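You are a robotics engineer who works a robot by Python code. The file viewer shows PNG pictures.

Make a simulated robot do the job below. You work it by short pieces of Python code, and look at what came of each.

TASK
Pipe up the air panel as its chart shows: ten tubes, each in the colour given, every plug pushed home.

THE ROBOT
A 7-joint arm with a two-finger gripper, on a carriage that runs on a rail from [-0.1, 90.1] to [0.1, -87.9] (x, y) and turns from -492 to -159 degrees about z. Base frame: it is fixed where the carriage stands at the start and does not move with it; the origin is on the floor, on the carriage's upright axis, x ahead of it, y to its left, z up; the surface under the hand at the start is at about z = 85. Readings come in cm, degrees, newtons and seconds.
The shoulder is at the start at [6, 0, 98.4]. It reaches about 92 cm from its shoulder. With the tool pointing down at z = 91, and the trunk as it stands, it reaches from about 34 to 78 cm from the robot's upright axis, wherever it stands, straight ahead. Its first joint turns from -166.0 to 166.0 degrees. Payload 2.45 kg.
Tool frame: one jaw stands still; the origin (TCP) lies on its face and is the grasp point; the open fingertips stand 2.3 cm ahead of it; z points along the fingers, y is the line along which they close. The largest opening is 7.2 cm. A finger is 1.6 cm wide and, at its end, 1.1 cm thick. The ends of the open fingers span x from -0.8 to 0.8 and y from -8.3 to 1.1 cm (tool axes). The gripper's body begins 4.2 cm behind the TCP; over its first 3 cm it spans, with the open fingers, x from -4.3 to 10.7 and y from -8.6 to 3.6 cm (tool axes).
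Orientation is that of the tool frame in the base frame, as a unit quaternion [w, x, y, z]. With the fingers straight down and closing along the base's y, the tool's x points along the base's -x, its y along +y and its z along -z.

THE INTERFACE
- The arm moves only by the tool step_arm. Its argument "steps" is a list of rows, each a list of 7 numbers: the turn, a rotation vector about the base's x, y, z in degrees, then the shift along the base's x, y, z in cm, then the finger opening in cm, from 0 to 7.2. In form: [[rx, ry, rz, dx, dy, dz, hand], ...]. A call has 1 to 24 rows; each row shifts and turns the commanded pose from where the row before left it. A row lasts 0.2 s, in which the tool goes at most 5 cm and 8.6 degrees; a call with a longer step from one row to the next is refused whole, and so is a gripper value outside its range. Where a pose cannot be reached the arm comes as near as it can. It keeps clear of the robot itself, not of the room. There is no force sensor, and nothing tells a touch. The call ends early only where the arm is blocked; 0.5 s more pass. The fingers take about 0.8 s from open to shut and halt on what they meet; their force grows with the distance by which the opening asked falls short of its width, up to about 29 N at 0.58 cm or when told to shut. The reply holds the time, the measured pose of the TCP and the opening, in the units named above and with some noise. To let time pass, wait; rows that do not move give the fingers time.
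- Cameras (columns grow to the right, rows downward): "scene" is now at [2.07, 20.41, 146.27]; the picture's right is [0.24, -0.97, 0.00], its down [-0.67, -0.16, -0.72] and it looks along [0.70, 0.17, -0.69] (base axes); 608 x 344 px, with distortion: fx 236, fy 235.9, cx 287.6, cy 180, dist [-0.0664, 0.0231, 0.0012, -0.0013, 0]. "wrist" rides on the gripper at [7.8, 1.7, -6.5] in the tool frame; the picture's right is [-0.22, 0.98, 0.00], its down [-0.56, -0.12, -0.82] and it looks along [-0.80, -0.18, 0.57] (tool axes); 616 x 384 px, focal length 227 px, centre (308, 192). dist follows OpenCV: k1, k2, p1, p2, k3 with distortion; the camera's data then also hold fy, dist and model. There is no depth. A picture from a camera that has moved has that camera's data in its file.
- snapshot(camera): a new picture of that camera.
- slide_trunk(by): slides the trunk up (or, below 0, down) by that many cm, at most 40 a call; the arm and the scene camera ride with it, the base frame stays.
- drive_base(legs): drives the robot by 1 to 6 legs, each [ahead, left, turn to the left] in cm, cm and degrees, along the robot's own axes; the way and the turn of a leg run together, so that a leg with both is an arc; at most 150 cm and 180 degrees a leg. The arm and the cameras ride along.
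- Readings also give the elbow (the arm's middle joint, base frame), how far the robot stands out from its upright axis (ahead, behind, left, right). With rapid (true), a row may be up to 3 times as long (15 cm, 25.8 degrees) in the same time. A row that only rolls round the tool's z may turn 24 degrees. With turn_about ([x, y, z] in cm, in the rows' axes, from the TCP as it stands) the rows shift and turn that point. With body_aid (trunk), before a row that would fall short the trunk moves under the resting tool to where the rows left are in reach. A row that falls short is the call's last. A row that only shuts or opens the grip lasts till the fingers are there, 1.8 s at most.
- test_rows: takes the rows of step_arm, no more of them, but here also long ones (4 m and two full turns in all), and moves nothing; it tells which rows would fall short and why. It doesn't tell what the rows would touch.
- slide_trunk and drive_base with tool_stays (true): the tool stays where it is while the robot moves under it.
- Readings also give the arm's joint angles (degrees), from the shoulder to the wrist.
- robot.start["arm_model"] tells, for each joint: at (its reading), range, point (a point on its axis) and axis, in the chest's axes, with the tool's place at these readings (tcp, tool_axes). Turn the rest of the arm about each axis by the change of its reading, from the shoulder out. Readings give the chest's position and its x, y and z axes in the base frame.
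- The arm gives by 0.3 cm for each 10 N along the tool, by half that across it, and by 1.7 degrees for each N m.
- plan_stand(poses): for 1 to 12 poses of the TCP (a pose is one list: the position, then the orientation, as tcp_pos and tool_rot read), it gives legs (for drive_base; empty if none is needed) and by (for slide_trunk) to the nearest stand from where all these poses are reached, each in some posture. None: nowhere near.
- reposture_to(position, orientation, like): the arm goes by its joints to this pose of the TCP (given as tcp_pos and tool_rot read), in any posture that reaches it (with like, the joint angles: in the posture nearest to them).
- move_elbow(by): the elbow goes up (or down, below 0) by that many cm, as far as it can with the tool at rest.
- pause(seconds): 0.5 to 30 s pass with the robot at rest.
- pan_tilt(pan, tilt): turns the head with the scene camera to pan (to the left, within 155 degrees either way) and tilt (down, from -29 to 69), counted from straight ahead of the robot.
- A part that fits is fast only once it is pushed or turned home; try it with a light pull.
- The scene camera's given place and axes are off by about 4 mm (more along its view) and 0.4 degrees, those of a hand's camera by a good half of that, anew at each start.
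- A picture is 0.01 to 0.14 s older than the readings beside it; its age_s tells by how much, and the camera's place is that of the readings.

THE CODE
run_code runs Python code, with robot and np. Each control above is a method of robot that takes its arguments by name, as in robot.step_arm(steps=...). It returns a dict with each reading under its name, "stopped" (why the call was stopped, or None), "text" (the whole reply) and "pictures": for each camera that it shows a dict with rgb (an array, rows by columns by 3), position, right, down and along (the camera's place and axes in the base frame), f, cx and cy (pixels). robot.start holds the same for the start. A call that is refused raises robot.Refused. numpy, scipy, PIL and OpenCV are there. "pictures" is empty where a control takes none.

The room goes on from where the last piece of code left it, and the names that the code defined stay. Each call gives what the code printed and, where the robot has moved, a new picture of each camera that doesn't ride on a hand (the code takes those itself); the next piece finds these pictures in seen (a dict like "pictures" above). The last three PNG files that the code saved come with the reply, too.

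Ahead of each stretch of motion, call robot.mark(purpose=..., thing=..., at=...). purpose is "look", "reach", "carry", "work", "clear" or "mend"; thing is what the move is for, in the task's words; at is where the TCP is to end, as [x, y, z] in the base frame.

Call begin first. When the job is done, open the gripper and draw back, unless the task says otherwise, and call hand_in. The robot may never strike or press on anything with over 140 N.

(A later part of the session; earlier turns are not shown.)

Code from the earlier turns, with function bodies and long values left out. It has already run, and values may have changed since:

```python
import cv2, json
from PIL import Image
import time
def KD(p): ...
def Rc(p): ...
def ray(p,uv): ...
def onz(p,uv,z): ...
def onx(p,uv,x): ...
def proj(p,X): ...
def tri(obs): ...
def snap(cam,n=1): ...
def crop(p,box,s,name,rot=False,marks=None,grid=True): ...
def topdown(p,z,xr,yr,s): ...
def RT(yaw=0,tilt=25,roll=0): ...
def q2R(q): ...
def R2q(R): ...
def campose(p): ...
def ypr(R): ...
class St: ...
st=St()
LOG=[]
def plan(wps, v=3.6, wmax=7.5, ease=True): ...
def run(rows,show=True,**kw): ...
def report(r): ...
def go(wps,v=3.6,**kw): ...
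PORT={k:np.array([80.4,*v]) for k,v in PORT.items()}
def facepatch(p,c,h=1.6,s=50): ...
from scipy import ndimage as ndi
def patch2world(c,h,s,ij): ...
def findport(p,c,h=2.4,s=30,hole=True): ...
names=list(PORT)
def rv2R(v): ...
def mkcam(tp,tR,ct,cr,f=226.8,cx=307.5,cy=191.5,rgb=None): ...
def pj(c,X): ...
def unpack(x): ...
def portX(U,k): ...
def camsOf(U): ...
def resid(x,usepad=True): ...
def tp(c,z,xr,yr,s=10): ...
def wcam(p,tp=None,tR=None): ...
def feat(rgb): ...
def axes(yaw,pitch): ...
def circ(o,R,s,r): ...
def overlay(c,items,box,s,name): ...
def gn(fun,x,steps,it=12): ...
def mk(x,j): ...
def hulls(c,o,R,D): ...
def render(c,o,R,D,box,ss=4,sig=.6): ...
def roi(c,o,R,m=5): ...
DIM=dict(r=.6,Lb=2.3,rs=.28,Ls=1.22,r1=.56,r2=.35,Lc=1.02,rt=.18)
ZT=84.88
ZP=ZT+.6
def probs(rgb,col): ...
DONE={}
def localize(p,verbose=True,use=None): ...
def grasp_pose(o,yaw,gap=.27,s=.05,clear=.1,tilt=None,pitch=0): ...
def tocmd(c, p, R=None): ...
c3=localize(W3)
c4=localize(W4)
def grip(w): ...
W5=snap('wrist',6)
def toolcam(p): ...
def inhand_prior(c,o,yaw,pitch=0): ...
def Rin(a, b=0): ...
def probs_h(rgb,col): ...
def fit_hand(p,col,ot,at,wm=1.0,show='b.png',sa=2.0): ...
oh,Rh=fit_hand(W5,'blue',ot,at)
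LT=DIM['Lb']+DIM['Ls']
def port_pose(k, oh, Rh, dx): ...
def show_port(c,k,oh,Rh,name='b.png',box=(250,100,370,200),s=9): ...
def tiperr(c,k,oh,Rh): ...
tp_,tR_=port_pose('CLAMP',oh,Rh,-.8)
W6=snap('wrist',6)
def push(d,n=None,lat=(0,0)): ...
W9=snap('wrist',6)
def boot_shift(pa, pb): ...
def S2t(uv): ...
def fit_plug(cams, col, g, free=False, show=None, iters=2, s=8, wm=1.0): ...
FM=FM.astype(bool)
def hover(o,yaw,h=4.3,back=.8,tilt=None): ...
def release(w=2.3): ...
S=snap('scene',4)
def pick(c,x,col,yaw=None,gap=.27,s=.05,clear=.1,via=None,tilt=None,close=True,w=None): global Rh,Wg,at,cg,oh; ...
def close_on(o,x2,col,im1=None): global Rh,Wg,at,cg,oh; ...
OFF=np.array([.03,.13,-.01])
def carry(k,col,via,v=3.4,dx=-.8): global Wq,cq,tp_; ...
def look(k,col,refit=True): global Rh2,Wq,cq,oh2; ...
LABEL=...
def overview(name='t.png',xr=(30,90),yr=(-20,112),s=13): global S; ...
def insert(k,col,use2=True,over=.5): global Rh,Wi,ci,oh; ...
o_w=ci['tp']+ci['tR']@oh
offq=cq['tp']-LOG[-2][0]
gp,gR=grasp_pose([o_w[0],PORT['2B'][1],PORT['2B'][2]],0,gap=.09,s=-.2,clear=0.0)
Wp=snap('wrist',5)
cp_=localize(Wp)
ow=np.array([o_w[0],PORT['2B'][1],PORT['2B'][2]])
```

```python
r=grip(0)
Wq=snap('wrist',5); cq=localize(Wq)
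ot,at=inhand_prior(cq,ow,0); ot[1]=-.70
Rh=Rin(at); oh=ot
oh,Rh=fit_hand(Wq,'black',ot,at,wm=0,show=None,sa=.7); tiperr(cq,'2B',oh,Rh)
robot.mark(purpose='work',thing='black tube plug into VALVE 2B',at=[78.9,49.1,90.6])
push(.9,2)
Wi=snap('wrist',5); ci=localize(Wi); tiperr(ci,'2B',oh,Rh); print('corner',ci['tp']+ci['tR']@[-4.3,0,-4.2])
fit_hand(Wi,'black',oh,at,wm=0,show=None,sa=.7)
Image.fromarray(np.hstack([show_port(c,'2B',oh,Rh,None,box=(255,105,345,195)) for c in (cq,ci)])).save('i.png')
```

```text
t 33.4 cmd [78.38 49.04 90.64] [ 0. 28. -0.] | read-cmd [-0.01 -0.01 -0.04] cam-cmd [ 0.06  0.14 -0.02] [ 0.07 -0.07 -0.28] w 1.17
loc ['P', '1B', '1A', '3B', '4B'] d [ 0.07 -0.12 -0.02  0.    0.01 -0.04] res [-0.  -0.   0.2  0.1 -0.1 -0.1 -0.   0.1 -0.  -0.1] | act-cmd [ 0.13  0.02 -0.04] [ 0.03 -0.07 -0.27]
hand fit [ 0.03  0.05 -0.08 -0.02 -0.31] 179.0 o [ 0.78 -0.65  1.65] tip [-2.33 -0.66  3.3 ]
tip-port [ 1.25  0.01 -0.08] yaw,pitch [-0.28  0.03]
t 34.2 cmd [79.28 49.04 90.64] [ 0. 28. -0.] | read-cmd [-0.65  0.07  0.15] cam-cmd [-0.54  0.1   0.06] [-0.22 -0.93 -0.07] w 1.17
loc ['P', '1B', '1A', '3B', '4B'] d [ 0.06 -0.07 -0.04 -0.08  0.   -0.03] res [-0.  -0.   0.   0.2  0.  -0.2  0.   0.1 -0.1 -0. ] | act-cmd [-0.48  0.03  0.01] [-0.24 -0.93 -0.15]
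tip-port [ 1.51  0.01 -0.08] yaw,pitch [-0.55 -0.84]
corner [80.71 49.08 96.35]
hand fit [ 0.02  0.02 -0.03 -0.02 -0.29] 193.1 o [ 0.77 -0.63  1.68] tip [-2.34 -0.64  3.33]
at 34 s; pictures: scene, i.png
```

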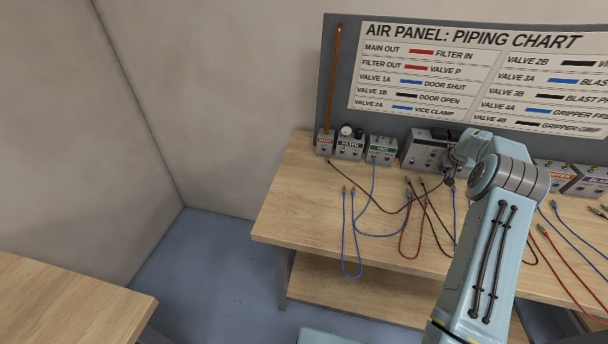

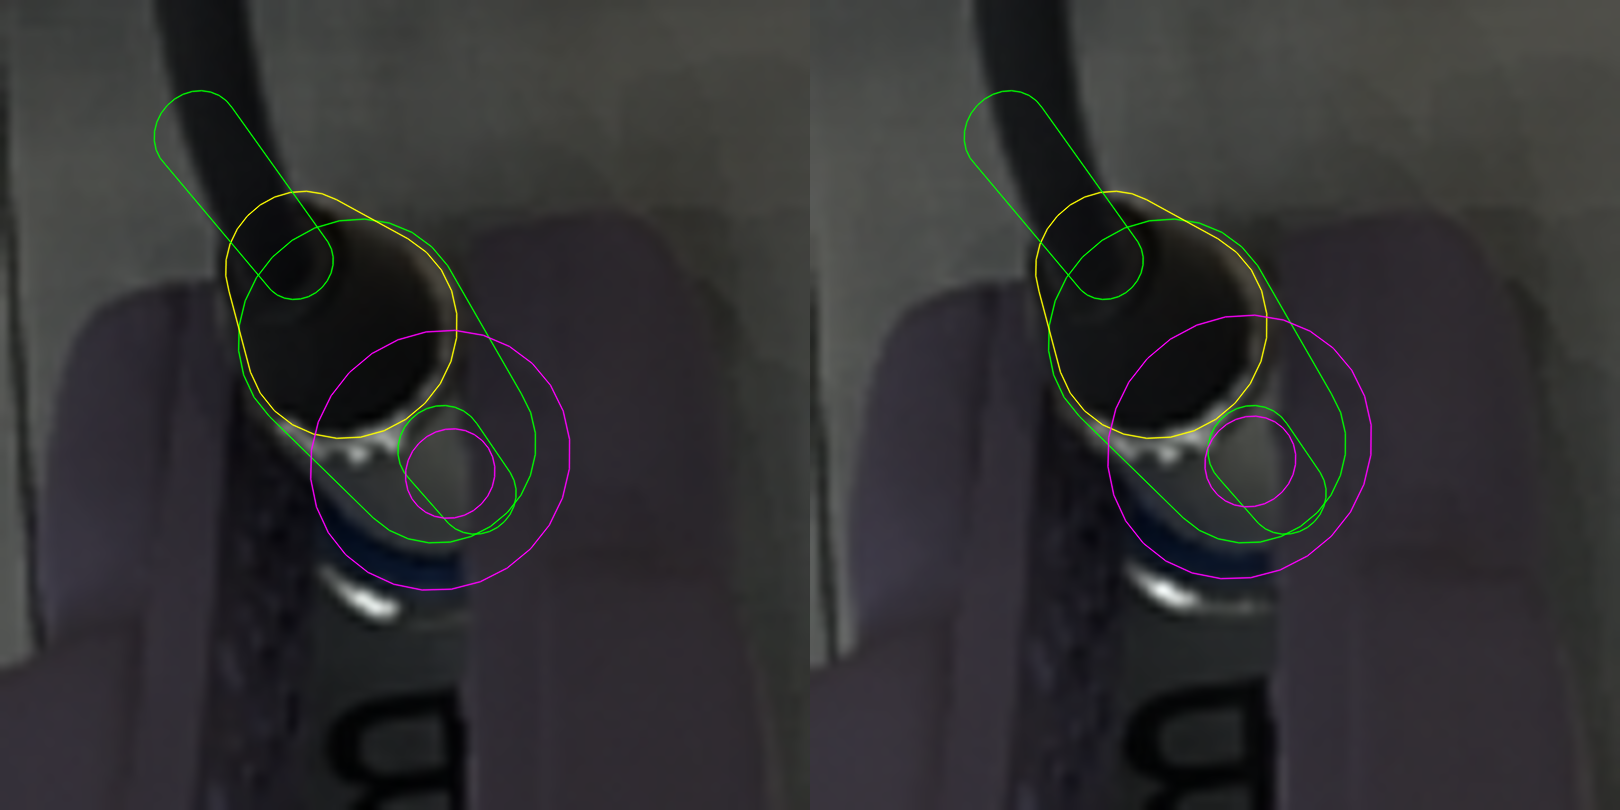

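```python
def pulltest(k,col,lag):
    run([[0,0,0,-(lag+.22)/2,0,0,st.w]]*2)
    W_=snap('wrist',5); c_=localize(W_,False); e2=tiperr(c_,k,oh,Rh); return e2
e2=pulltest('2B','black',.58)
if e2[0]>1.42:
    DONE['2B']='black'
    def corner_x(p,R): return max((p+R@[-4.3,y,-4.2])[0] for y in(-7.6,3.0))
    g=[77.9,92.2,25]
    hp,hR=hover([g[0],g[1],ZP],8,back=1.6); print(hp,corner_x(hp,hR))
    w=release()
    robot.mark(purpose='reach',thing='black tube plug (for VICE OPEN)',at=[77.5,93,87.4])
    go(w+[([73,58,98],None,None),([72.5,82,98],RT(5,28),None),(hp-OFF,hR,None)])
    Wh=snap('wrist',6); ch=localize(Wh)
    crop(Wh,(0,0,616,260),3,'a.png')
    xk=fit_plug([ch],'black',g,show='b.png')
    overview(yr=(25,112),s=18)
```

```text
t 35.1 cmd [78.48 49.04 90.64] [ 0. 28. -0.] | read-cmd [0.1  0.08 0.1 ] cam-cmd [ 0.19  0.18 -0.03] [ 0.03  0.15 -0.35] w 1.17
tip-port [ 1.49  0.02 -0.08] yaw,pitch [-0.35  0.25]
[76.24 92.87 91.64] 79.10607034269036
t 39.6 cmd [76.21 92.74 91.65] [ 8. 28. -0.] | read-cmd [-0.21 -0.06 -0.17] cam-cmd [-0.08  0.16 -0.12] [ 0.07 -0.3  -0.05] w 2.25
loc ['FOUT'] d [-0.03 -0.02 -0.03  0.    0.   -0.01] res [-0. -0.] | act-cmd [-0.11  0.14 -0.15] [ 0.07 -0.3  -0.05]
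plug black [78.08 92.03 29.38 85.48  0.  ] 432.8
at 40 s; pictures: scene, a.png, b.png, t.png
```

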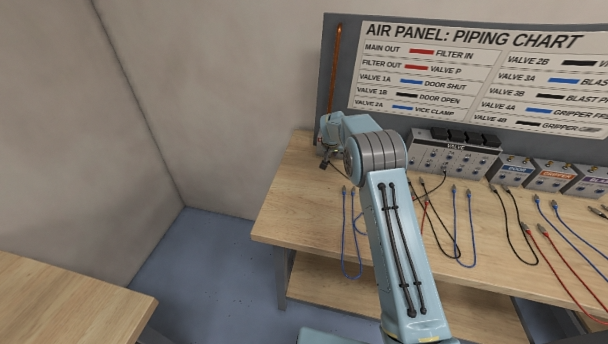

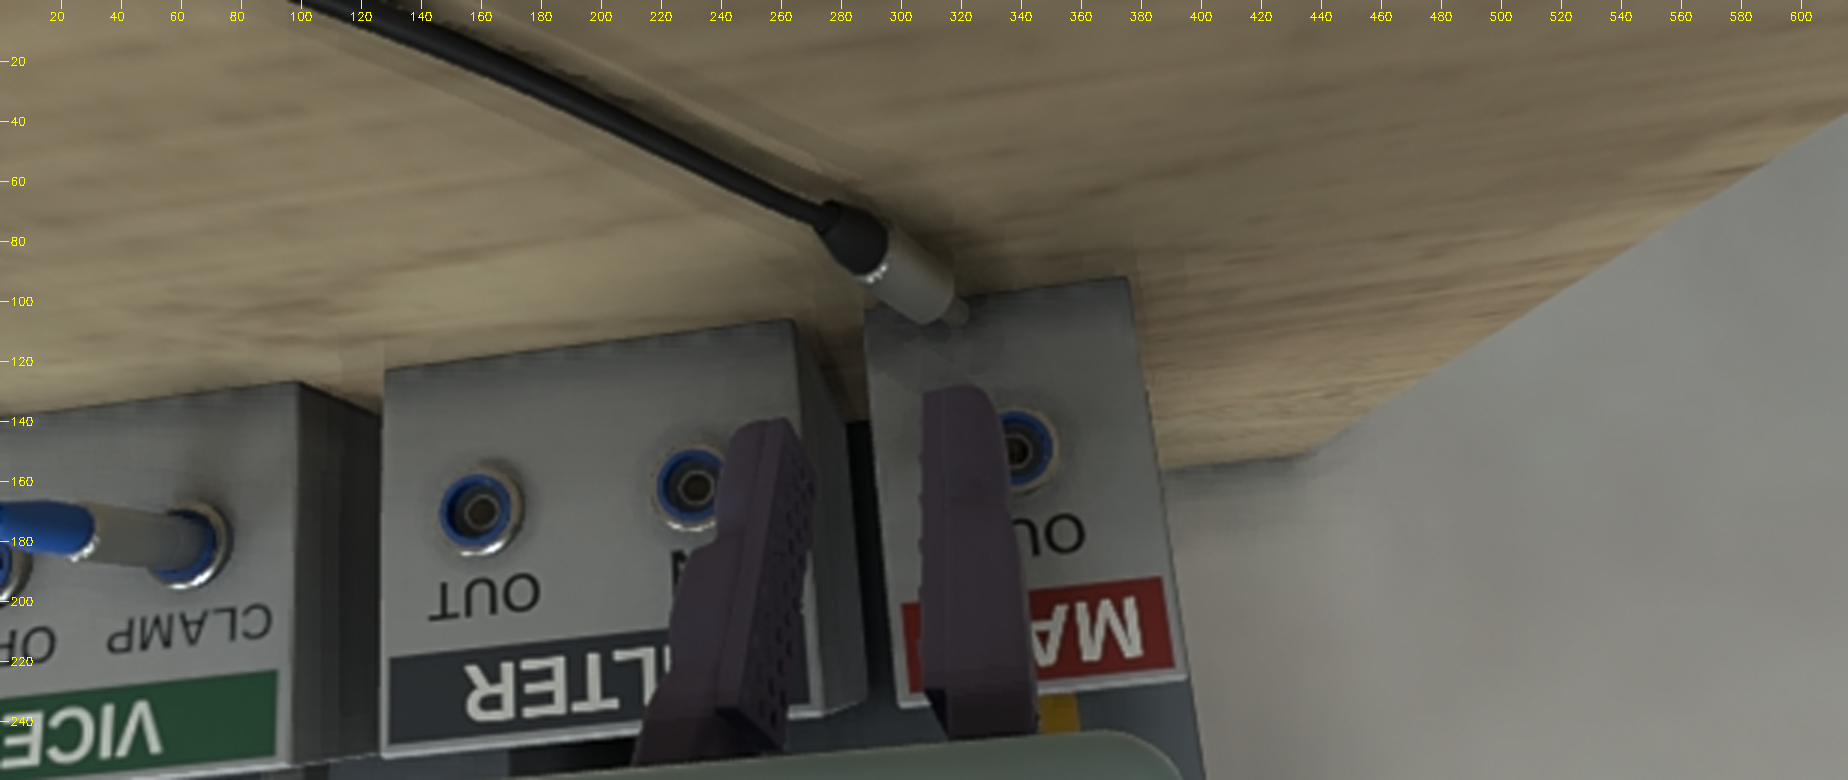

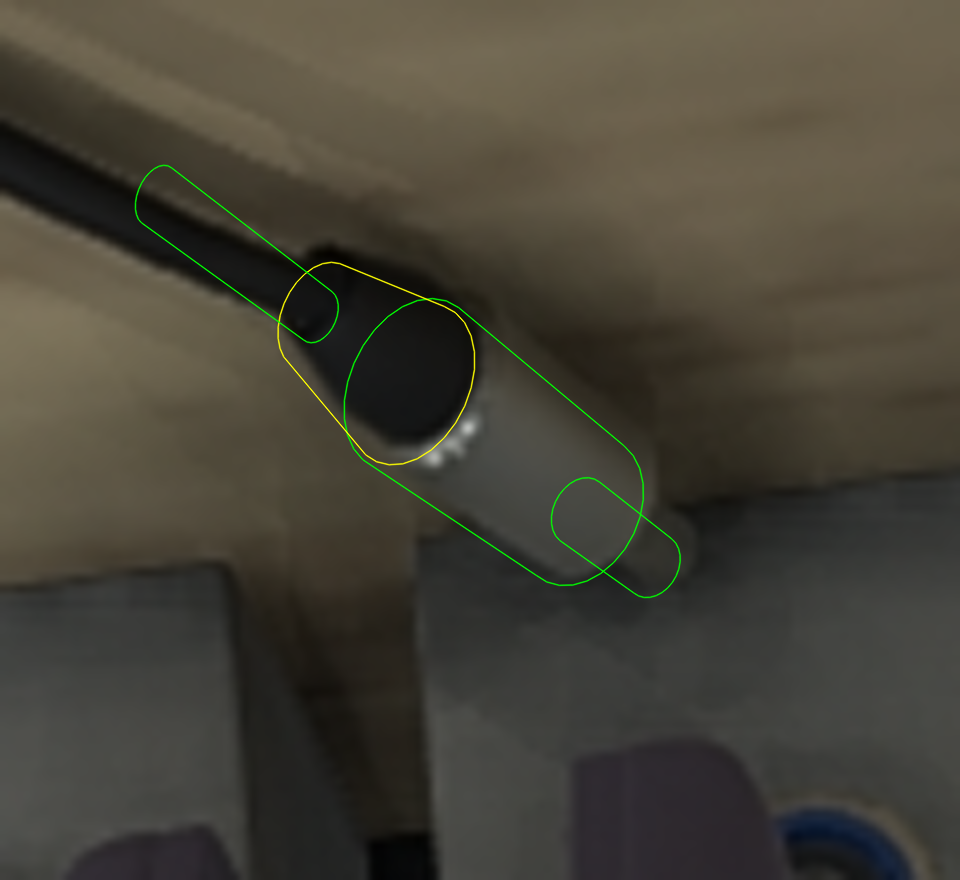

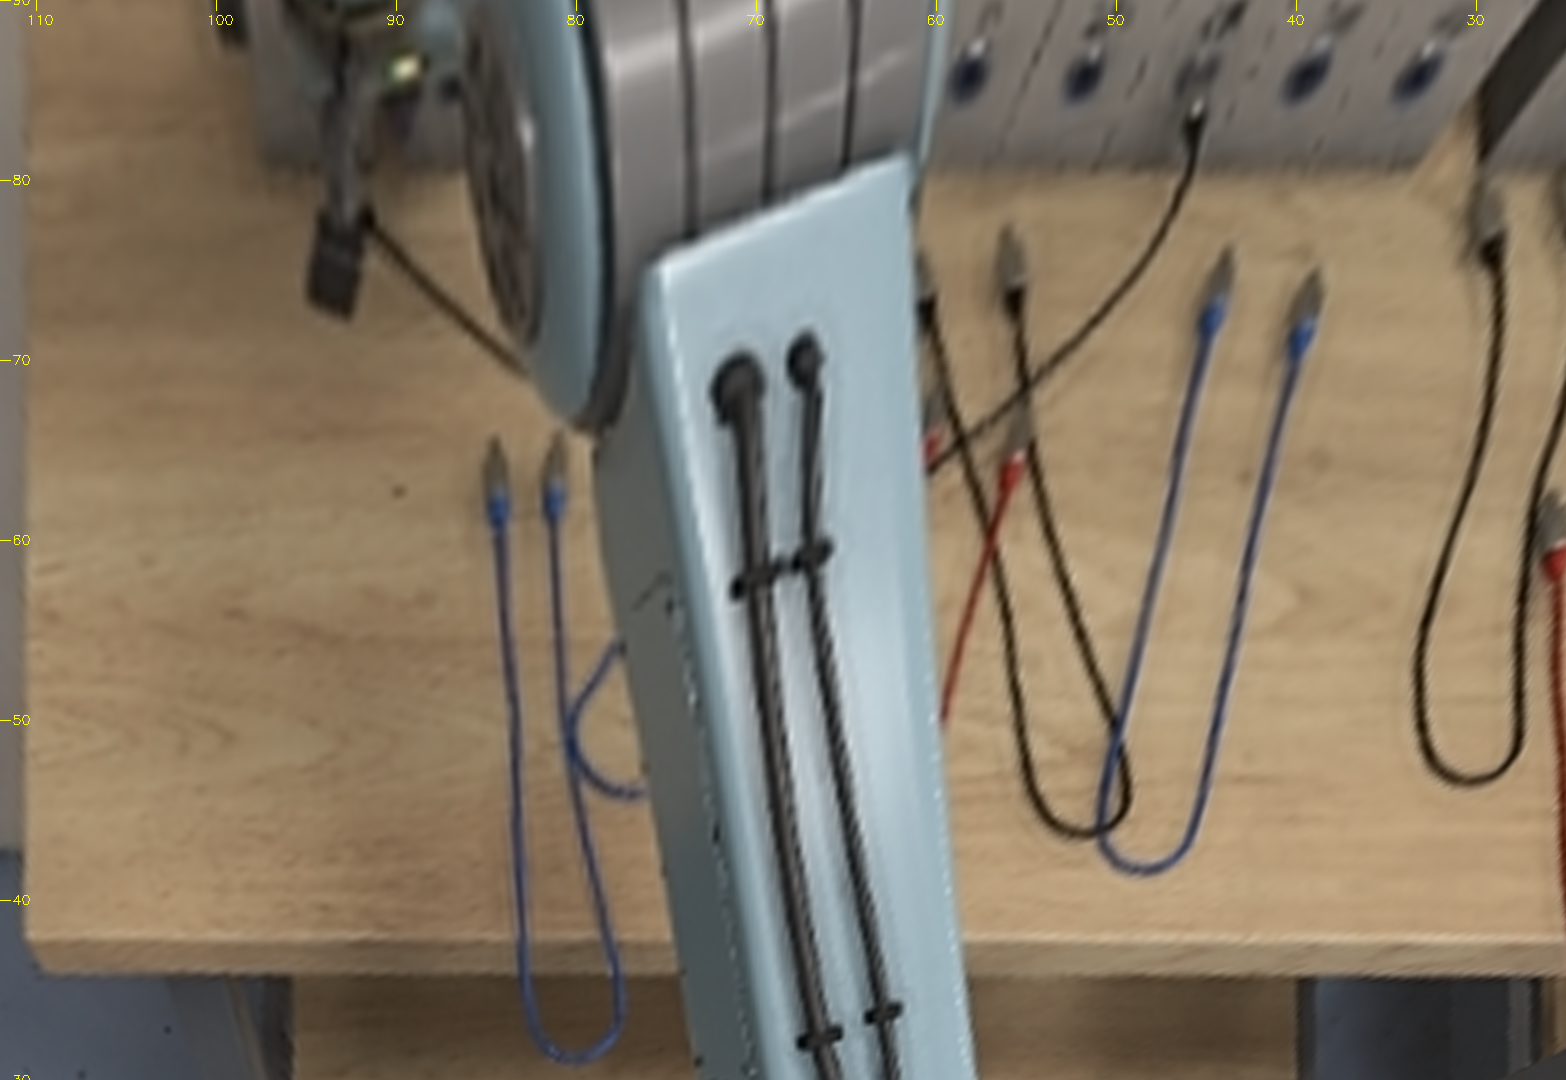

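```python
from scipy.optimize import minimize
def gradimg(rgb,sig=.7):
    f=np.log(rgb.astype(np.float32)+12)
    l=f.mean(-1); ch=np.dstack([l,2.0*(f[...,0]-f[...,2]),2.0*(f[...,0]+f[...,2]-2*f[...,1])])
    gx=ndi.gaussian_filter(ch,(sig,sig,0),order=(0,1,0)); gy=ndi.gaussian_filter(ch,(sig,sig,0),order=(1,0,0))
    return np.dstack([gx,gy]).astype(np.float32)
def samp(G,P):
    return cv2.remap(G[...,:3].copy() if False else G3(G,0),P[:,0:1].astype(np.float32),P[:,1:2].astype(np.float32),cv2.INTER_LINEAR)[:,0],0
def contour(c,o,R,D=None,n=40):
    D=D or DIM
    H=hulls(c,o,R,D); hl={k:cv2.convexHull(H[k].astype(np.float32)).reshape(-1,2).astype(float) for k in H}
    away=(o-c['position'])@R[:,0]>0
    def sd(k,P):
        h=hl[k]; e=np.roll(h,-1,0)-h; nn=np.c_[e[:,1],-e[:,0]]; nn/=np.linalg.norm(nn,axis=1)[:,None]+1e-9
        if ((h.mean(0)-h[0])@nn[0])>0: nn=-nn
        return (((P[:,None]-h[None])*nn[None]).sum(-1)).max(1)
    PS=[];NS=[];WT=[]
    for k,others in (('boot',['tube'] if away else ['body']),('body',['boot'] if away else ['stem']),('stem',['body'] if away else [])):
        h=hl[k]; hh=np.r_[h,h[:1]]; L=np.r_[0,np.cumsum(np.linalg.norm(np.diff(hh,axis=0),axis=1))]
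        t=np.arange(0,L[-1],.7); P=np.c_[np.interp(t,L,hh[:,0]),np.interp(t,L,hh[:,1])]
        i=np.clip(np.searchsorted(L,t,side='right')-1,0,len(h)-1); e=np.diff(hh,axis=0)[i]; N=np.c_[e[:,1],-e[:,0]]; N/=np.linalg.norm(N,axis=1)[:,None]+1e-9
        w=np.ones(len(P))
        for q in others: w*=np.clip((sd(q,P)-1.0)/1.5,0,1)
        PS.append(P);NS.append(N);WT.append(w)
    return np.vstack(PS),np.vstack(NS),np.concatenate(WT)
def escore(G,P,N,W,cap=.16,mask=None):
    co=[P[:,1],P[:,0]]
    g=np.array([ndi.map_coordinates(G[...,i],co,order=1,mode='nearest') for i in range(6)]).T
    d=g[:,:3]*N[:,:1]+g[:,3:]*N[:,1:]; t=-g[:,:3]*N[:,1:]+g[:,3:]*N[:,:1]
    m=np.linalg.norm(d,axis=1); m=m*m/(m+np.linalg.norm(t,axis=1)+1e-4)
    if mask is not None: W=W*(1-ndi.map_coordinates(mask,co,order=1,mode='nearest'))
    return (W*np.sqrt(m/cap+.02)).sum()*.7
FMf=ndi.gaussian_filter(cv2.dilate(FM.astype(np.float32),np.ones((3,3))),.6)
def efit(cams,g,free=False,show=None,span=.35):
    x=np.array(list(g)+[ZP,0][len(g)-3:],float); n=5 if free else 3; x0=x.copy()
    def pose(v):
        w=np.r_[v,x[len(v):]]; return np.array([w[0],w[1],w[3]]),axes(w[2],w[4])
    for sig,sp in ((1.8,span),(.8,.08)):
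        Gs=[gradimg(c['rgb'],sig)*(sig/.8) for c in cams]
        def f(v):
            s=sum(escore(G,*contour(c,*pose(v)),mask=FMf if 'tp' in c else None) for G,c in zip(Gs,cams))
            return -s+(.5*((v[3]-ZP)/.2)**2+.5*(v[4]/3)**2 if len(v)>3 else 0)
        stp=np.array([sp,sp*.6,sp*15,sp*.4,sp*8])[:n]
        s=minimize(f,x[:n],method='Nelder-Mead',options=dict(initial_simplex=np.vstack([x[:n],x[:n]+np.diag(stp)]),xatol=.005,fatol=.01,maxfev=400)); x[:n]=s.x
    print('efit',x,round(s.fun,1))
    if show:
        ims=[]
        for c in cams:
            m=pj(c,pose(x)[0]+pose(x)[1][:,0])[0].astype(int); x0_=int(np.clip(m[0]-60,0,496)); y0_=int(np.clip(m[1]-55,0,270))
            ims.append(overlay(c,[pose(x)],(x0_,y0_,x0_+120,y0_+110),7,None))
        Image.fromarray(np.hstack(ims)).save(show)
    return x
t_=time.time(); xk=efit([ch],xk[:3],show='b.png'); print(time.time()-t_)
efit([c3],[64.2,72.1,-4]); efit([c3,c4],[64.2,72.1,-4],free=True,show='a.png')
def efit_hand(p,ot,at,sa=1.5,ss=.1,show=None,verbose=True):
    c=toolcam(p); d=Rin(at)[:,0]; n=Rin(at)[:,2]
    def pose(x): return ot+d*x[0]+np.array([0,x[1],0])+n*x[2],Rin(at+x[3],x[4])
    x=np.zeros(5)
    for sig,sp in ((1.5,.1),(.8,.04)):
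        G=gradimg(p['rgb'],sig)*(sig/.8)
        f=lambda x:-escore(G,*contour(c,*pose(x)),mask=FMf)+.5*((x[0]/ss)**2+(x[1]/.06)**2+(x[2]/.3)**2+(x[3]/sa)**2+(x[4]/.4)**2)
        s=minimize(f,x,method='Nelder-Mead',options=dict(initial_simplex=np.vstack([x,x+np.diag([sp,sp/2,sp,sp*15,sp*5])]),xatol=.004,fatol=.01,maxfev=500)); x=s.x
    o,R=pose(x)
    if verbose: print('ehand',x,round(s.fun,1),'o',o,'tip',o+R[:,0]*LT)
    if show: overlay(c,[(o,R)],(250,95,340,185),10,show)
    return o,R
for p in (W5,W6,W9): efit_hand(p,np.array([.85,-.69,1.78]),22)
efit_hand(Wg,np.array([.92,-.69,1.66]),22)
efit_hand(Wi,np.array([.78,-.69,1.6]),28,show='c.png');
```

```text
efit [77.91 92.11 30.17 85.48  0.  ] -161.1
0.6113648414611816
efit [64.09 72.21 -5.72 85.48  0.  ] -207.9
efit [64.11 72.2  -5.29 85.42  1.43] -368.1
ehand [-0.02 -0.03 -0.07 -0.85 -0.13] -152.3 o [ 0.9  -0.72  1.84] tip [-2.39 -0.73  3.11]
ehand [-0.01 -0.04 -0.07 -1.45 -0.37] -159.7 o [ 0.89 -0.73  1.84] tip [-2.41 -0.75  3.08]
ehand [ 0.06 -0.06 -0.12 -0.95 -0.35] -166.0 o [ 0.84 -0.75  1.92] tip [-2.44 -0.77  3.18]
ehand [-0.03 -0.03 -0.04 -1.76 -0.34] -106.7 o [ 0.97 -0.72  1.68] tip [-2.34 -0.74  2.9 ]
ehand [ 0.03 -0.06 -0.05 -1.36 -0.07] -116.4 o [ 0.78 -0.75  1.65] tip [-2.37 -0.76  3.23]
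at 40 s; pictures: b.png, a.png, c.png
```

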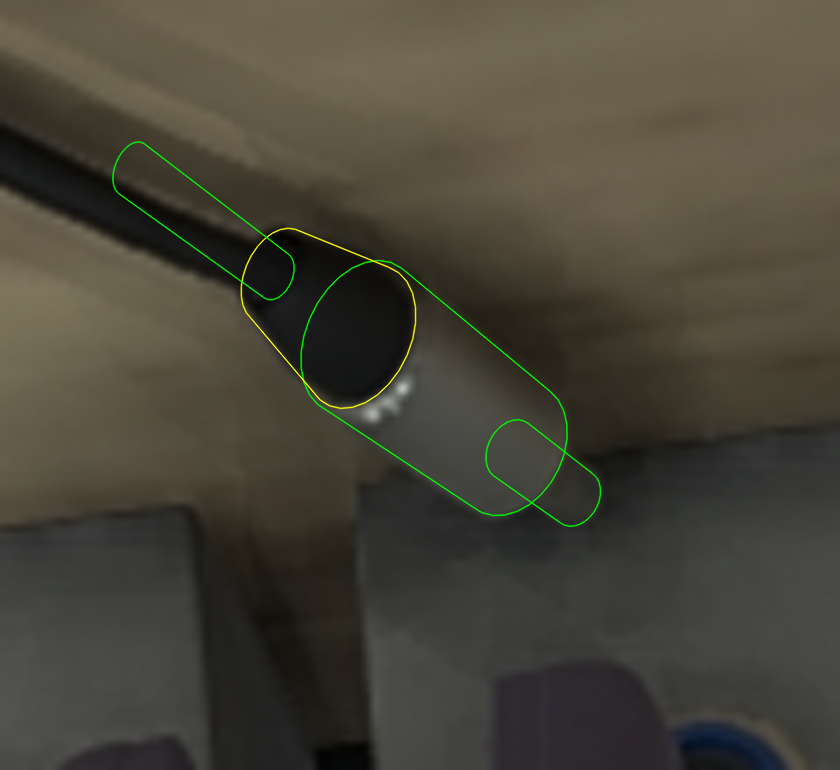

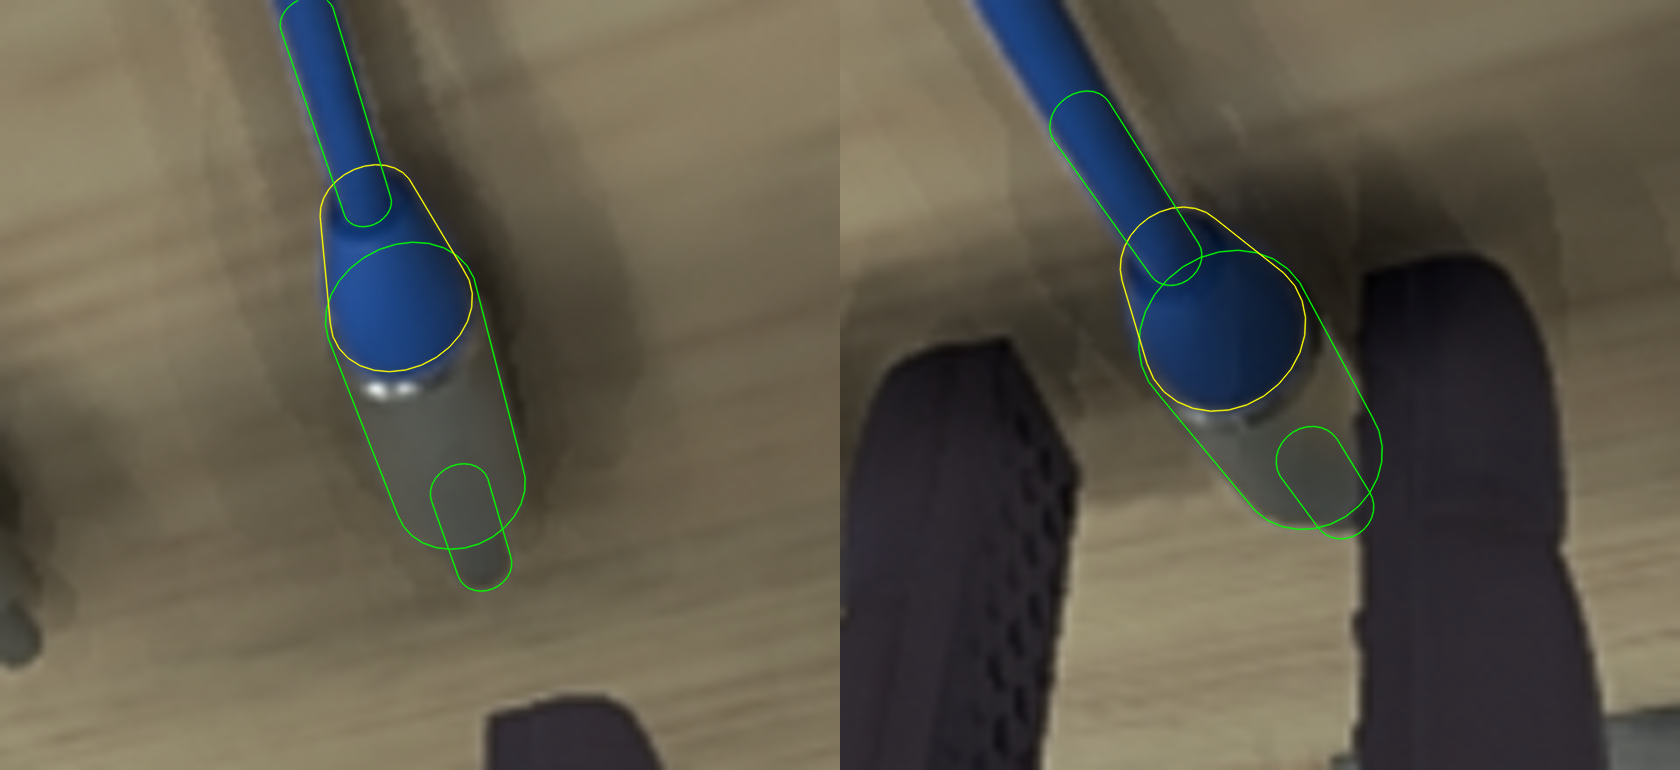

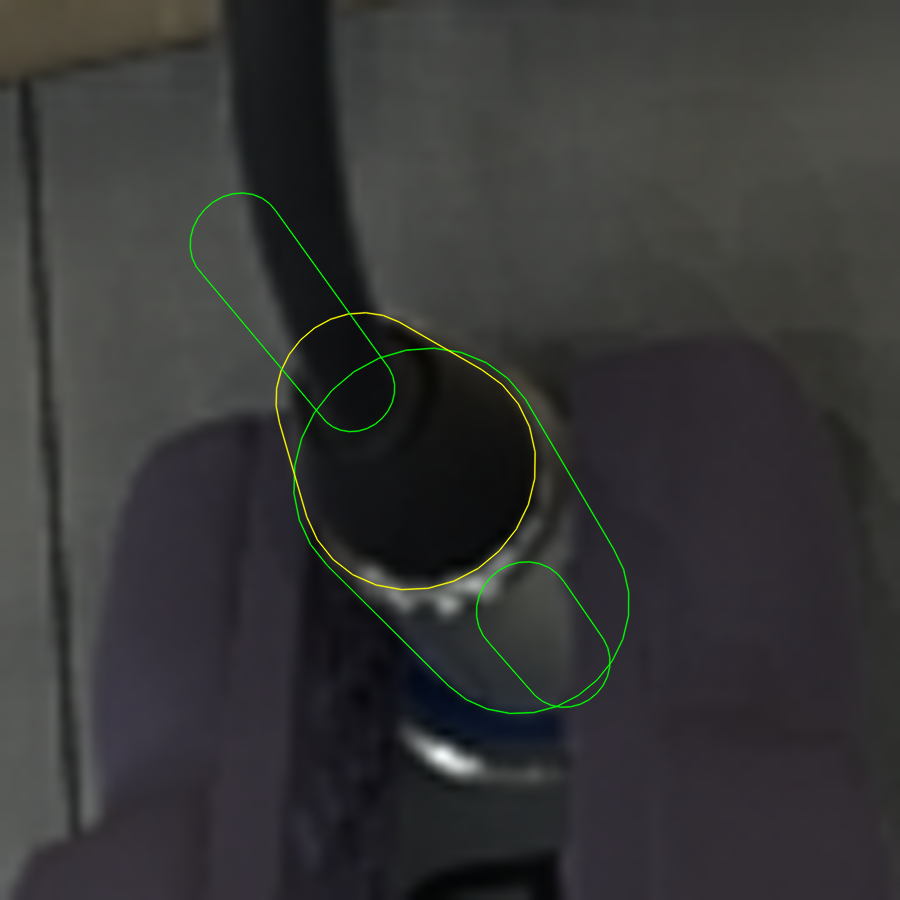

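```python
DIM.update(r1=.56,r2=.32,Lc=1.0)
def grasp2(x,yaw=None,tilt=28,gap=.27,sc=.62,clear=.08):
    # sc: middle of the pads' contact line along the plug, from the boot
    yaw=x[2] if yaw is None else yaw; t=np.radians(tilt)
    ctr=np.array([x[0],x[1],x[3]])+axes(x[2],x[4])[:,0]*sc; A=axes(yaw,0)
    h=.6-clear; cx=2.3*np.sin(t)-.75*np.cos(t)+h*(1/np.tan(t)-np.tan(t))/2
    p=ctr-A[:,0]*cx+A[:,1]*(.65+gap); p[2]=ctr[2]-h+2.3*np.cos(t)+.75*np.sin(t)
    return p,RT(yaw,tilt)
def hover2(x,h=4.3,back=1.0,**kw):
    x=np.array(list(x)+[ZP,0][len(x)-3:],float)
    p,R=grasp2(x,**kw); return p+[0,0,h]-axes(ypr(R)[0],0)[:,0]*back,R
def descend(c,x,via=None,w=None,**kw):
    global Wp,cp_,x2,im1
    gp,gR=grasp2(x,**kw); cp,cR=tocmd(c,gp,gR); cx=corner_x(gp,gR); print('grasp',gp,'body corner x',round(cx,2))
    assert cx<80.95
    go((via(cp,cR) if via else [(cp+[0,0,2.0]-axes(ypr(gR)[0],0)[:,0]*.15,cR,w)])+[(cp,cR,w)],v=1.8,show=False)
    Wp=snap('wrist',5); cp_=localize(Wp,False)
    x2=efit([c,cp_],x,free=True,span=.15); o=np.array([x2[0],x2[1],x2[3]])
    ot_=cp_['tR'].T@(o-cp_['tp']); print('before closing: plug in tool',ot_,'finger corner over table',round(cp_['tp'][2]+(cp_['tR']@[.75,0,2.3])[2]-ZT,2))
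    im1=overlay(cp_,[(o,axes(x2[2],x2[4]))],(235,85,345,185),8,'g.png')
    return np.linalg.norm(x2[:2]-x[:2])<.35 and abs(x2[2]-x[2])<5 and -1.5<ot_[1]<-.55
def close2(back=0,ss=.1,sa=1.0,pitch=None):
    global oh,Rh,at,Wg,cg
    o=np.array([x2[0],x2[1],x2[3]])+axes(x2[2],0)[:,0]*.62
    if back:
        r=run([[0,0,0,-back,0,0,0],[0,0,0,0,0,0,0]]); o=o-[back,0,0]
    else: r=grip(0)
    Wg=snap('wrist',6); cg=localize(Wg,False); yaw=ypr(cg['tR'])[0]
    ot,at=inhand_prior(cg,o-axes(yaw,0)[:,0]*.62,yaw,0 if pitch is None else pitch); ot[1]=-.70
    oh,Rh=efit_hand(Wg,ot,at,sa=sa,ss=ss); at=np.degrees(np.arctan2(Rh[2,0],-Rh[0,0]))
    Image.fromarray(np.hstack([im1,overlay(toolcam(Wg),[(oh,Rh)],(235,85,345,185),8,None)])).save('g.png')
    return 1.08<r['width']<1.28
if descend(ch,xk,yaw=15,tilt=32,gap=.42): print(close2(back=.3,ss=.2))
```

```text
grasp [77.36 93.24 87.31] body corner x 80.7
efit [77.81 92.08 31.53 85.5   1.15] -283.8
before closing: plug in tool [ 0.96 -1.29  1.63] finger corner over table 0.17
t 41.5 cmd [77.17 93.1  87.46] [14.93 32.31  0.01] | read-cmd [-0.11  0.08  0.01] cam-cmd [0.08 0.11 0.04] [-0.08 -0.01  0.01] w 1.22
ehand [-0.28  0.01  0.06 -0.62 -0.04] -105.1 o [ 1.26 -0.69  1.39] tip [-1.73 -0.7   3.24]
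True
at 42 s; pictures: scene, g.png
```

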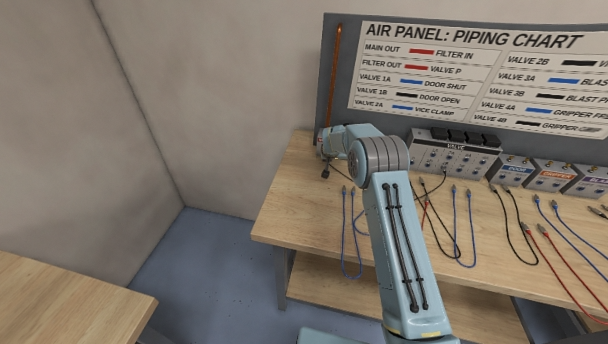

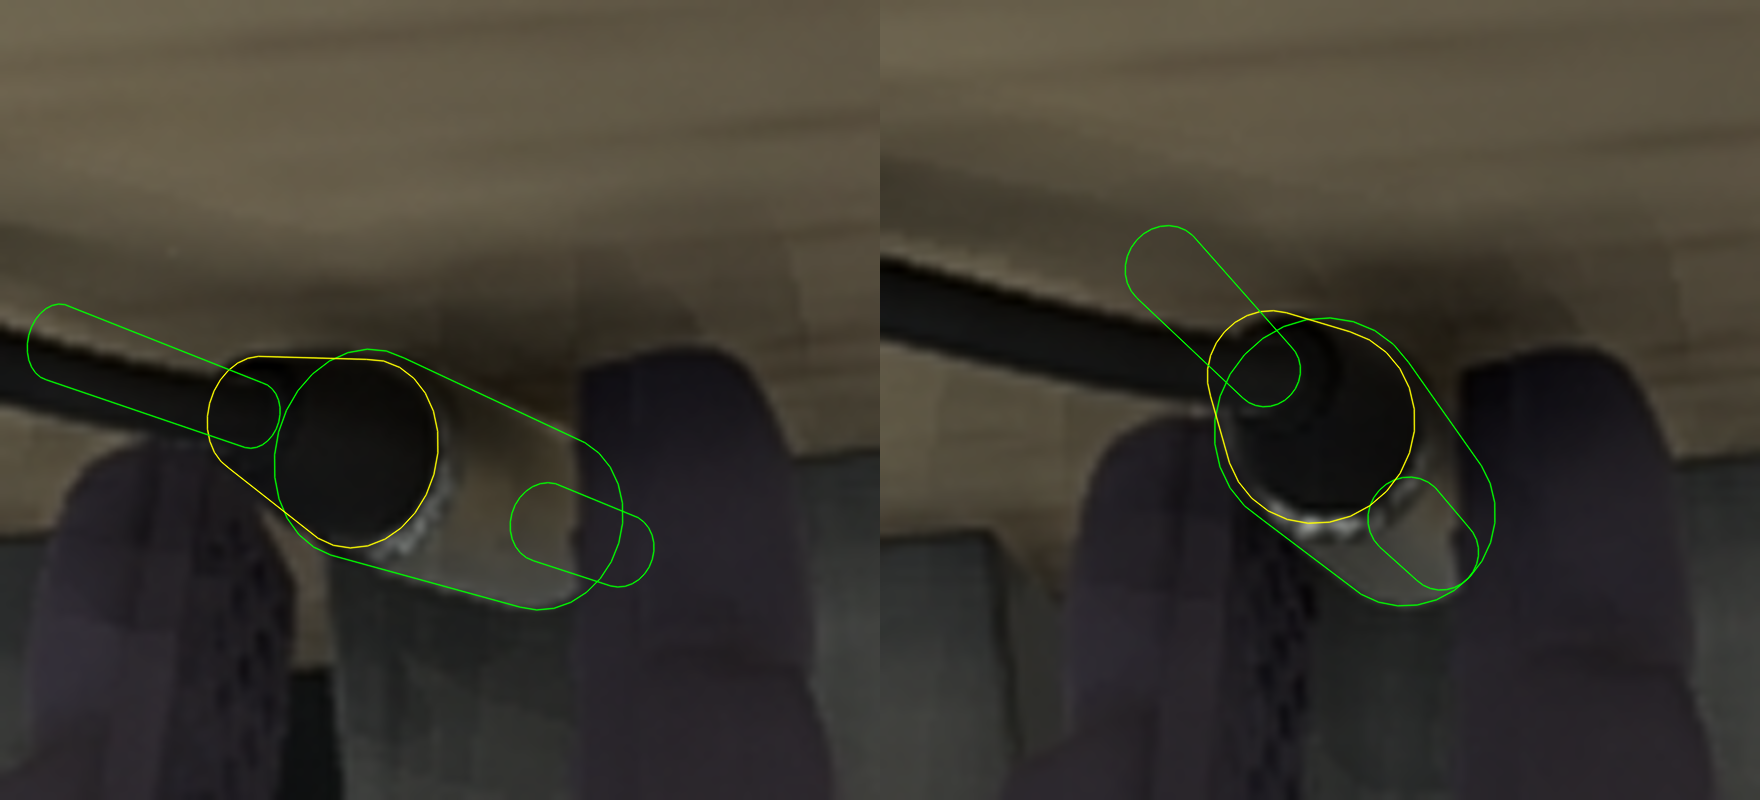

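```python
def look(k,col,refit=True,ss=.1,sa=1.0):
    global Wq,cq,oh2,Rh2,offq
    Wq=snap('wrist',6); cq=localize(Wq); offq=cq['tp']-st.p
    oh2,Rh2=efit_hand(Wq,oh,np.degrees(np.arctan2(Rh[2,0],-Rh[0,0])),sa=sa,ss=ss)
    tiperr(cq,k,oh2,Rh2); show_port(cq,k,oh2,Rh2,'b.png')
carry('VOPEN','black',[(st.p+[-1.5,-.5,3],None),([69,88,98],RT(10,32)),([64,75,100],RT(2,32)),([67,70.5,94],RT(0,32))],dx=-1.0)
crop(Wq,(0,0,616,260),3,'a.png')
overview(yr=(25,112),s=18)
```

```text
t 45.2 cmd [76.65 70.2  90.72] [ 0.04 31.67 -0.  ] | read-cmd [-0.06  0.03 -0.1 ] cam-cmd [ 0.04  0.16 -0.05] [ 0.05 -0.08  0.03] w 1.15
loc ['FOUT', 'P', '1B'] d [-0.04  0.04 -0.01 -0.03  0.    0.01] res [ 0.  -0.   0.   0.1 -0.  -0. ] | act-cmd [-0.    0.2  -0.06] [ 0.06 -0.09 -0.  ]
ehand [-0.05  0.05 -0.   -0.56 -0.25] -98.0 o [ 1.31 -0.65  1.36] tip [-1.7  -0.66  3.18]
tip-port [-1.09  0.1  -0.03] yaw,pitch [-0.15  0.48]
at 45 s; pictures: scene, b.png, a.png, t.png
```

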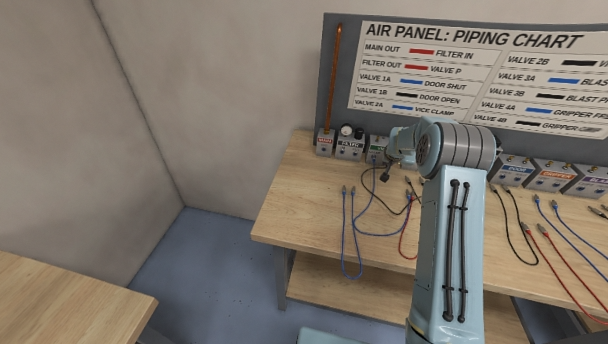

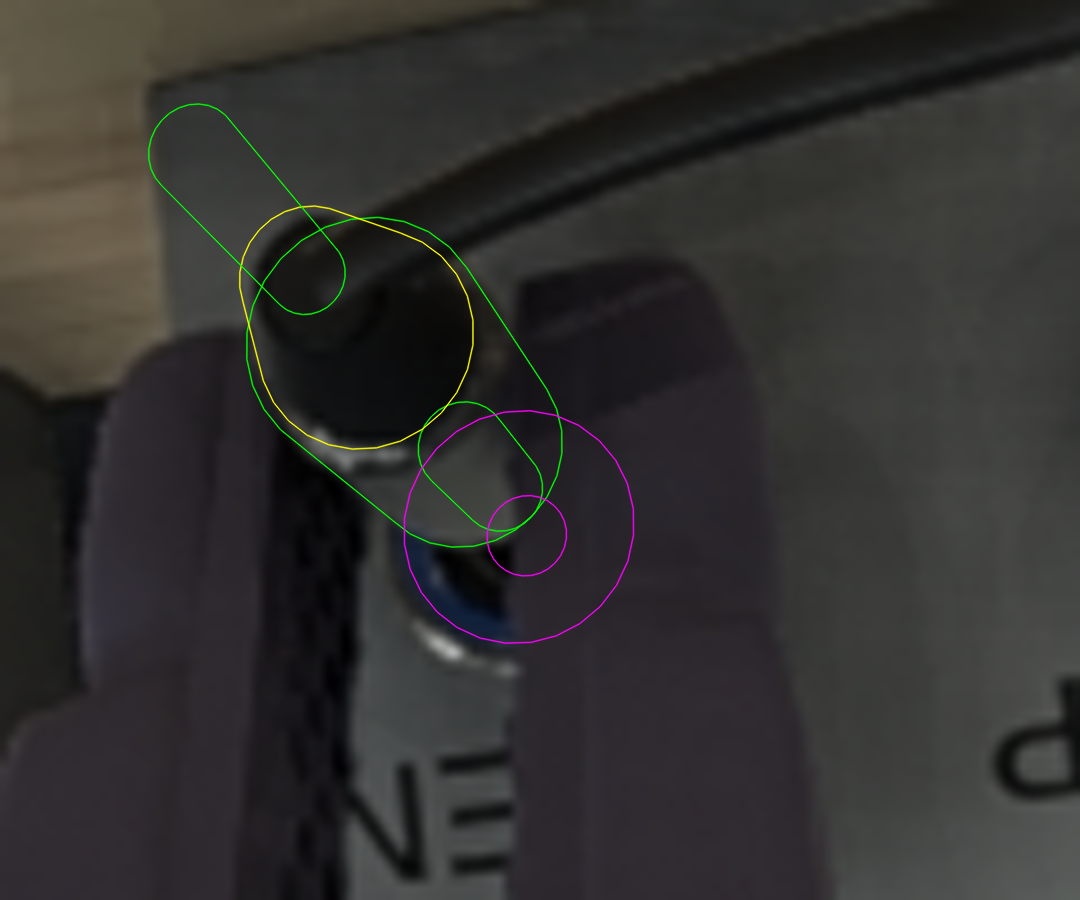

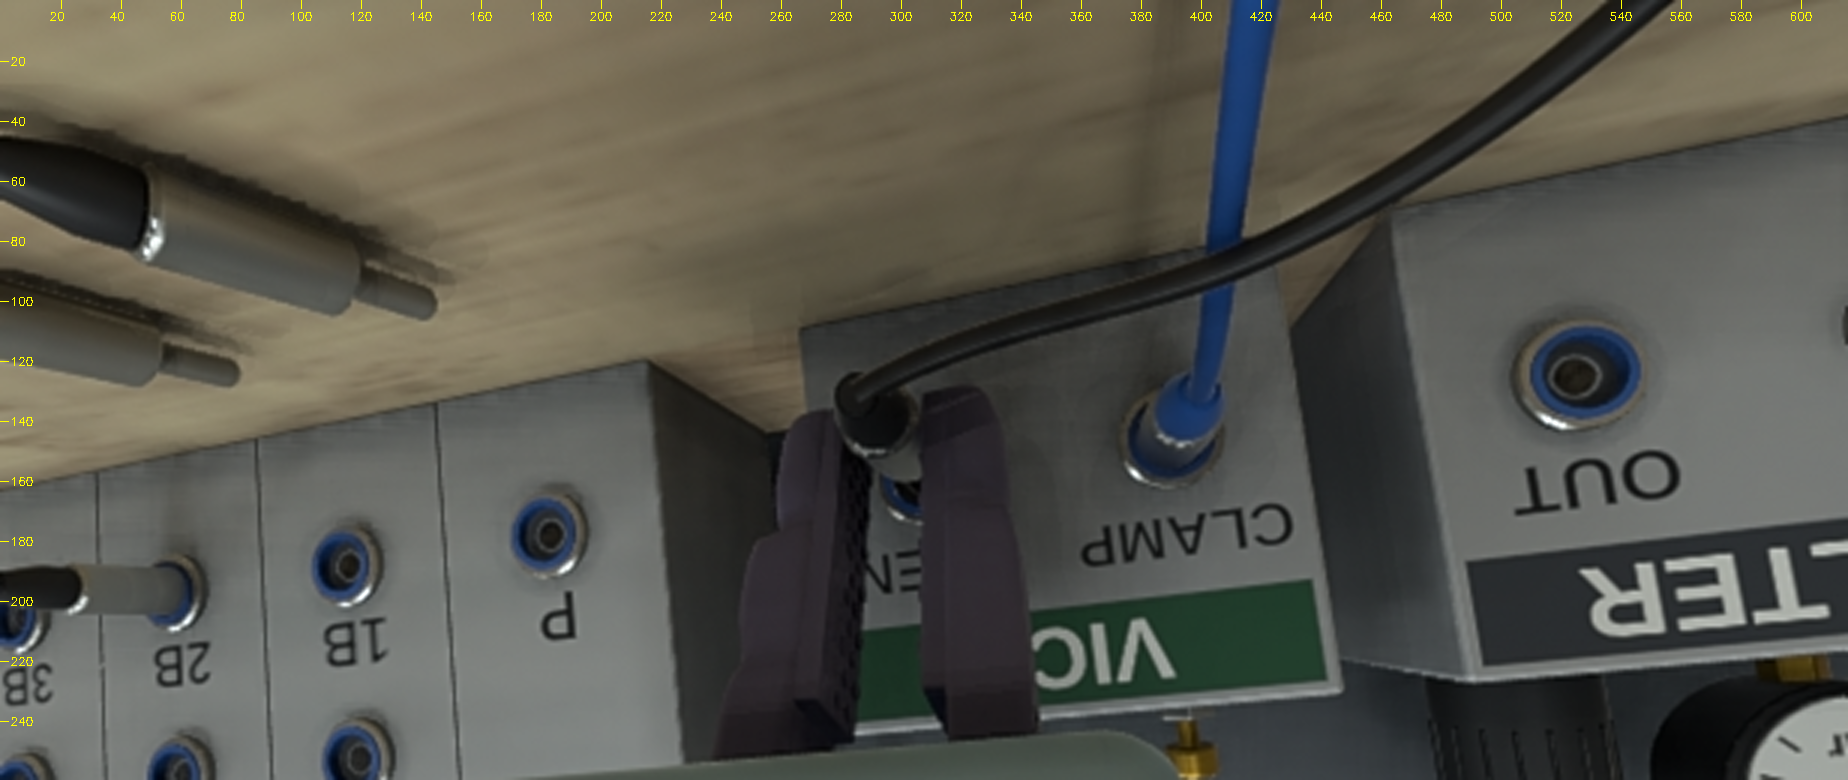

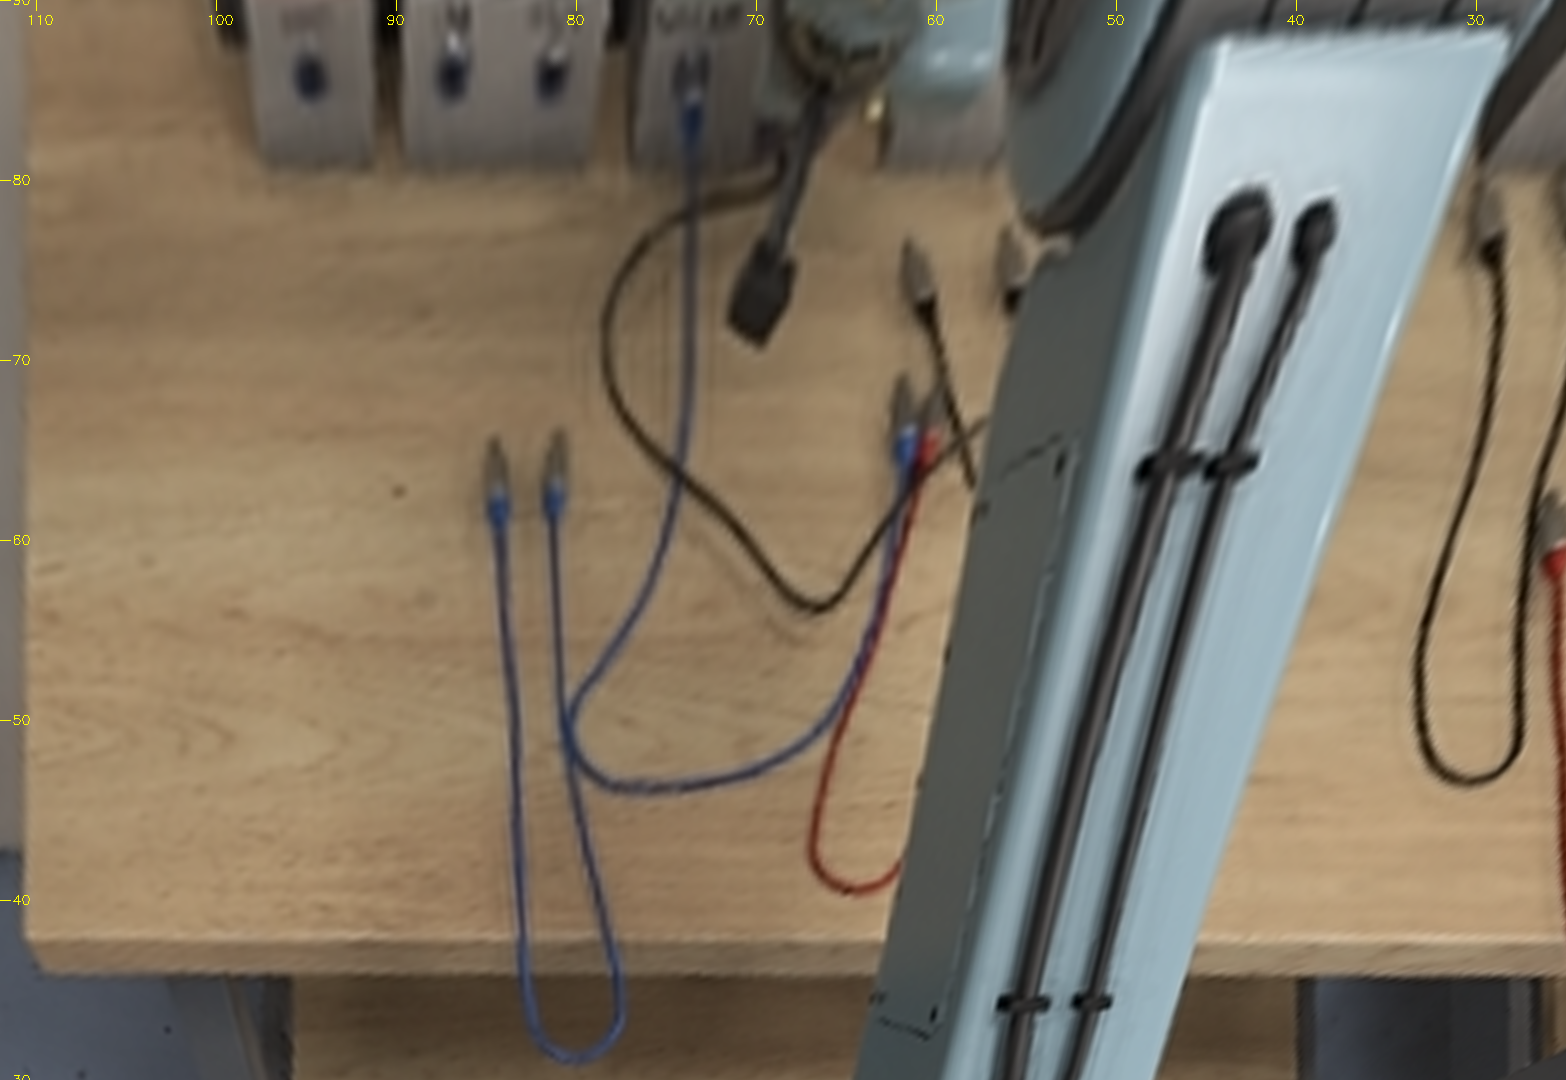

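```python
def insert(k,col,over=.5,lo=1.3):
    global oh,Rh,Wi,ci,lag,e1
    e=tiperr(cq,k,oh,Rh)
    if np.hypot(e[1],e[2])>.45: print('too far off'); return False
    home=cq['tp']+[1.5-e[0],-e[1],-e[2]]
    if k[0] in '1234P' and k!='PROBE': assert corner_x(home,cq['tR'])<80.85, corner_x(home,cq['tR'])
    robot.mark(purpose='work',thing=f'{col} tube plug into {LABEL[k]}',at=home.round(1).tolist())
    tot=1.5-e[0]+over; d0=max(.2,-e[0]-.35)
    n=int(np.ceil((tot-d0)/.5))
    run([[0,0,0,d0,-e[1],-e[2],st.w]]+[[0,0,0,(tot-d0)/n,0,0,st.w]]*n,show=False)
    Wi=snap('wrist',5); ci=localize(Wi,False); e1=tiperr(ci,k,oh,Rh)
    o3,R3=efit_hand(Wi,oh,np.degrees(np.arctan2(Rh[2,0],-Rh[0,0])),sa=1,ss=.3)
    im1=show_port(ci,k,oh,Rh,None,box=(255,105,345,195),s=9)
    lag=(st.p+offq-ci['tp'])[0]; dt=(ypr(ci['tR'])-ypr(cq['tR']))[1]
    print('lag',round(lag,2),'tilt change',round(dt,2),'n ports',len(ci['ob']))
    if not(lo<e1[0]<1.8 and lag>.33 and dt<0):
        Image.fromarray(im1).save('i.png'); print('CHECK'); return False
    return tug(k,col,im1)
def tug(k,col,im1=None):
    run([[0,0,0,-(lag+.22)/2,0,0,st.w]]*2,show=False)
    W_=snap('wrist',5); c_=localize(W_,False); e2=tiperr(c_,k,oh,Rh)
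    im2=show_port(c_,k,oh,Rh,None,box=(255,105,345,195),s=9)
    Image.fromarray(im2 if im1 is None else np.hstack([im1,im2])).save('i.png')
    ok=e2[0]>e1[0]-.1
    if ok: DONE[k]=col
    print('HOME' if ok else 'CAME BACK'); return ok
oh=(oh+oh2)/2; oh[1]=-.68; Rh=Rin(at)
insert('VOPEN','black',over=.45)
```

```text
tip-port [-1.06  0.08 -0.06] yaw,pitch [ 0.1  -0.09]
tip-port [ 1.13 -0.01  0.06] yaw,pitch [-0.15 -1.25]
ehand [ 0.18 -0.   -0.08 -1.61 -0.45] -114.9 o [ 1.17 -0.68  1.54] tip [-1.87 -0.71  3.3 ]
lag 0.78 tilt change -1.17 n ports 3
CHECK
at 47 s; pictures: scene, i.png
```

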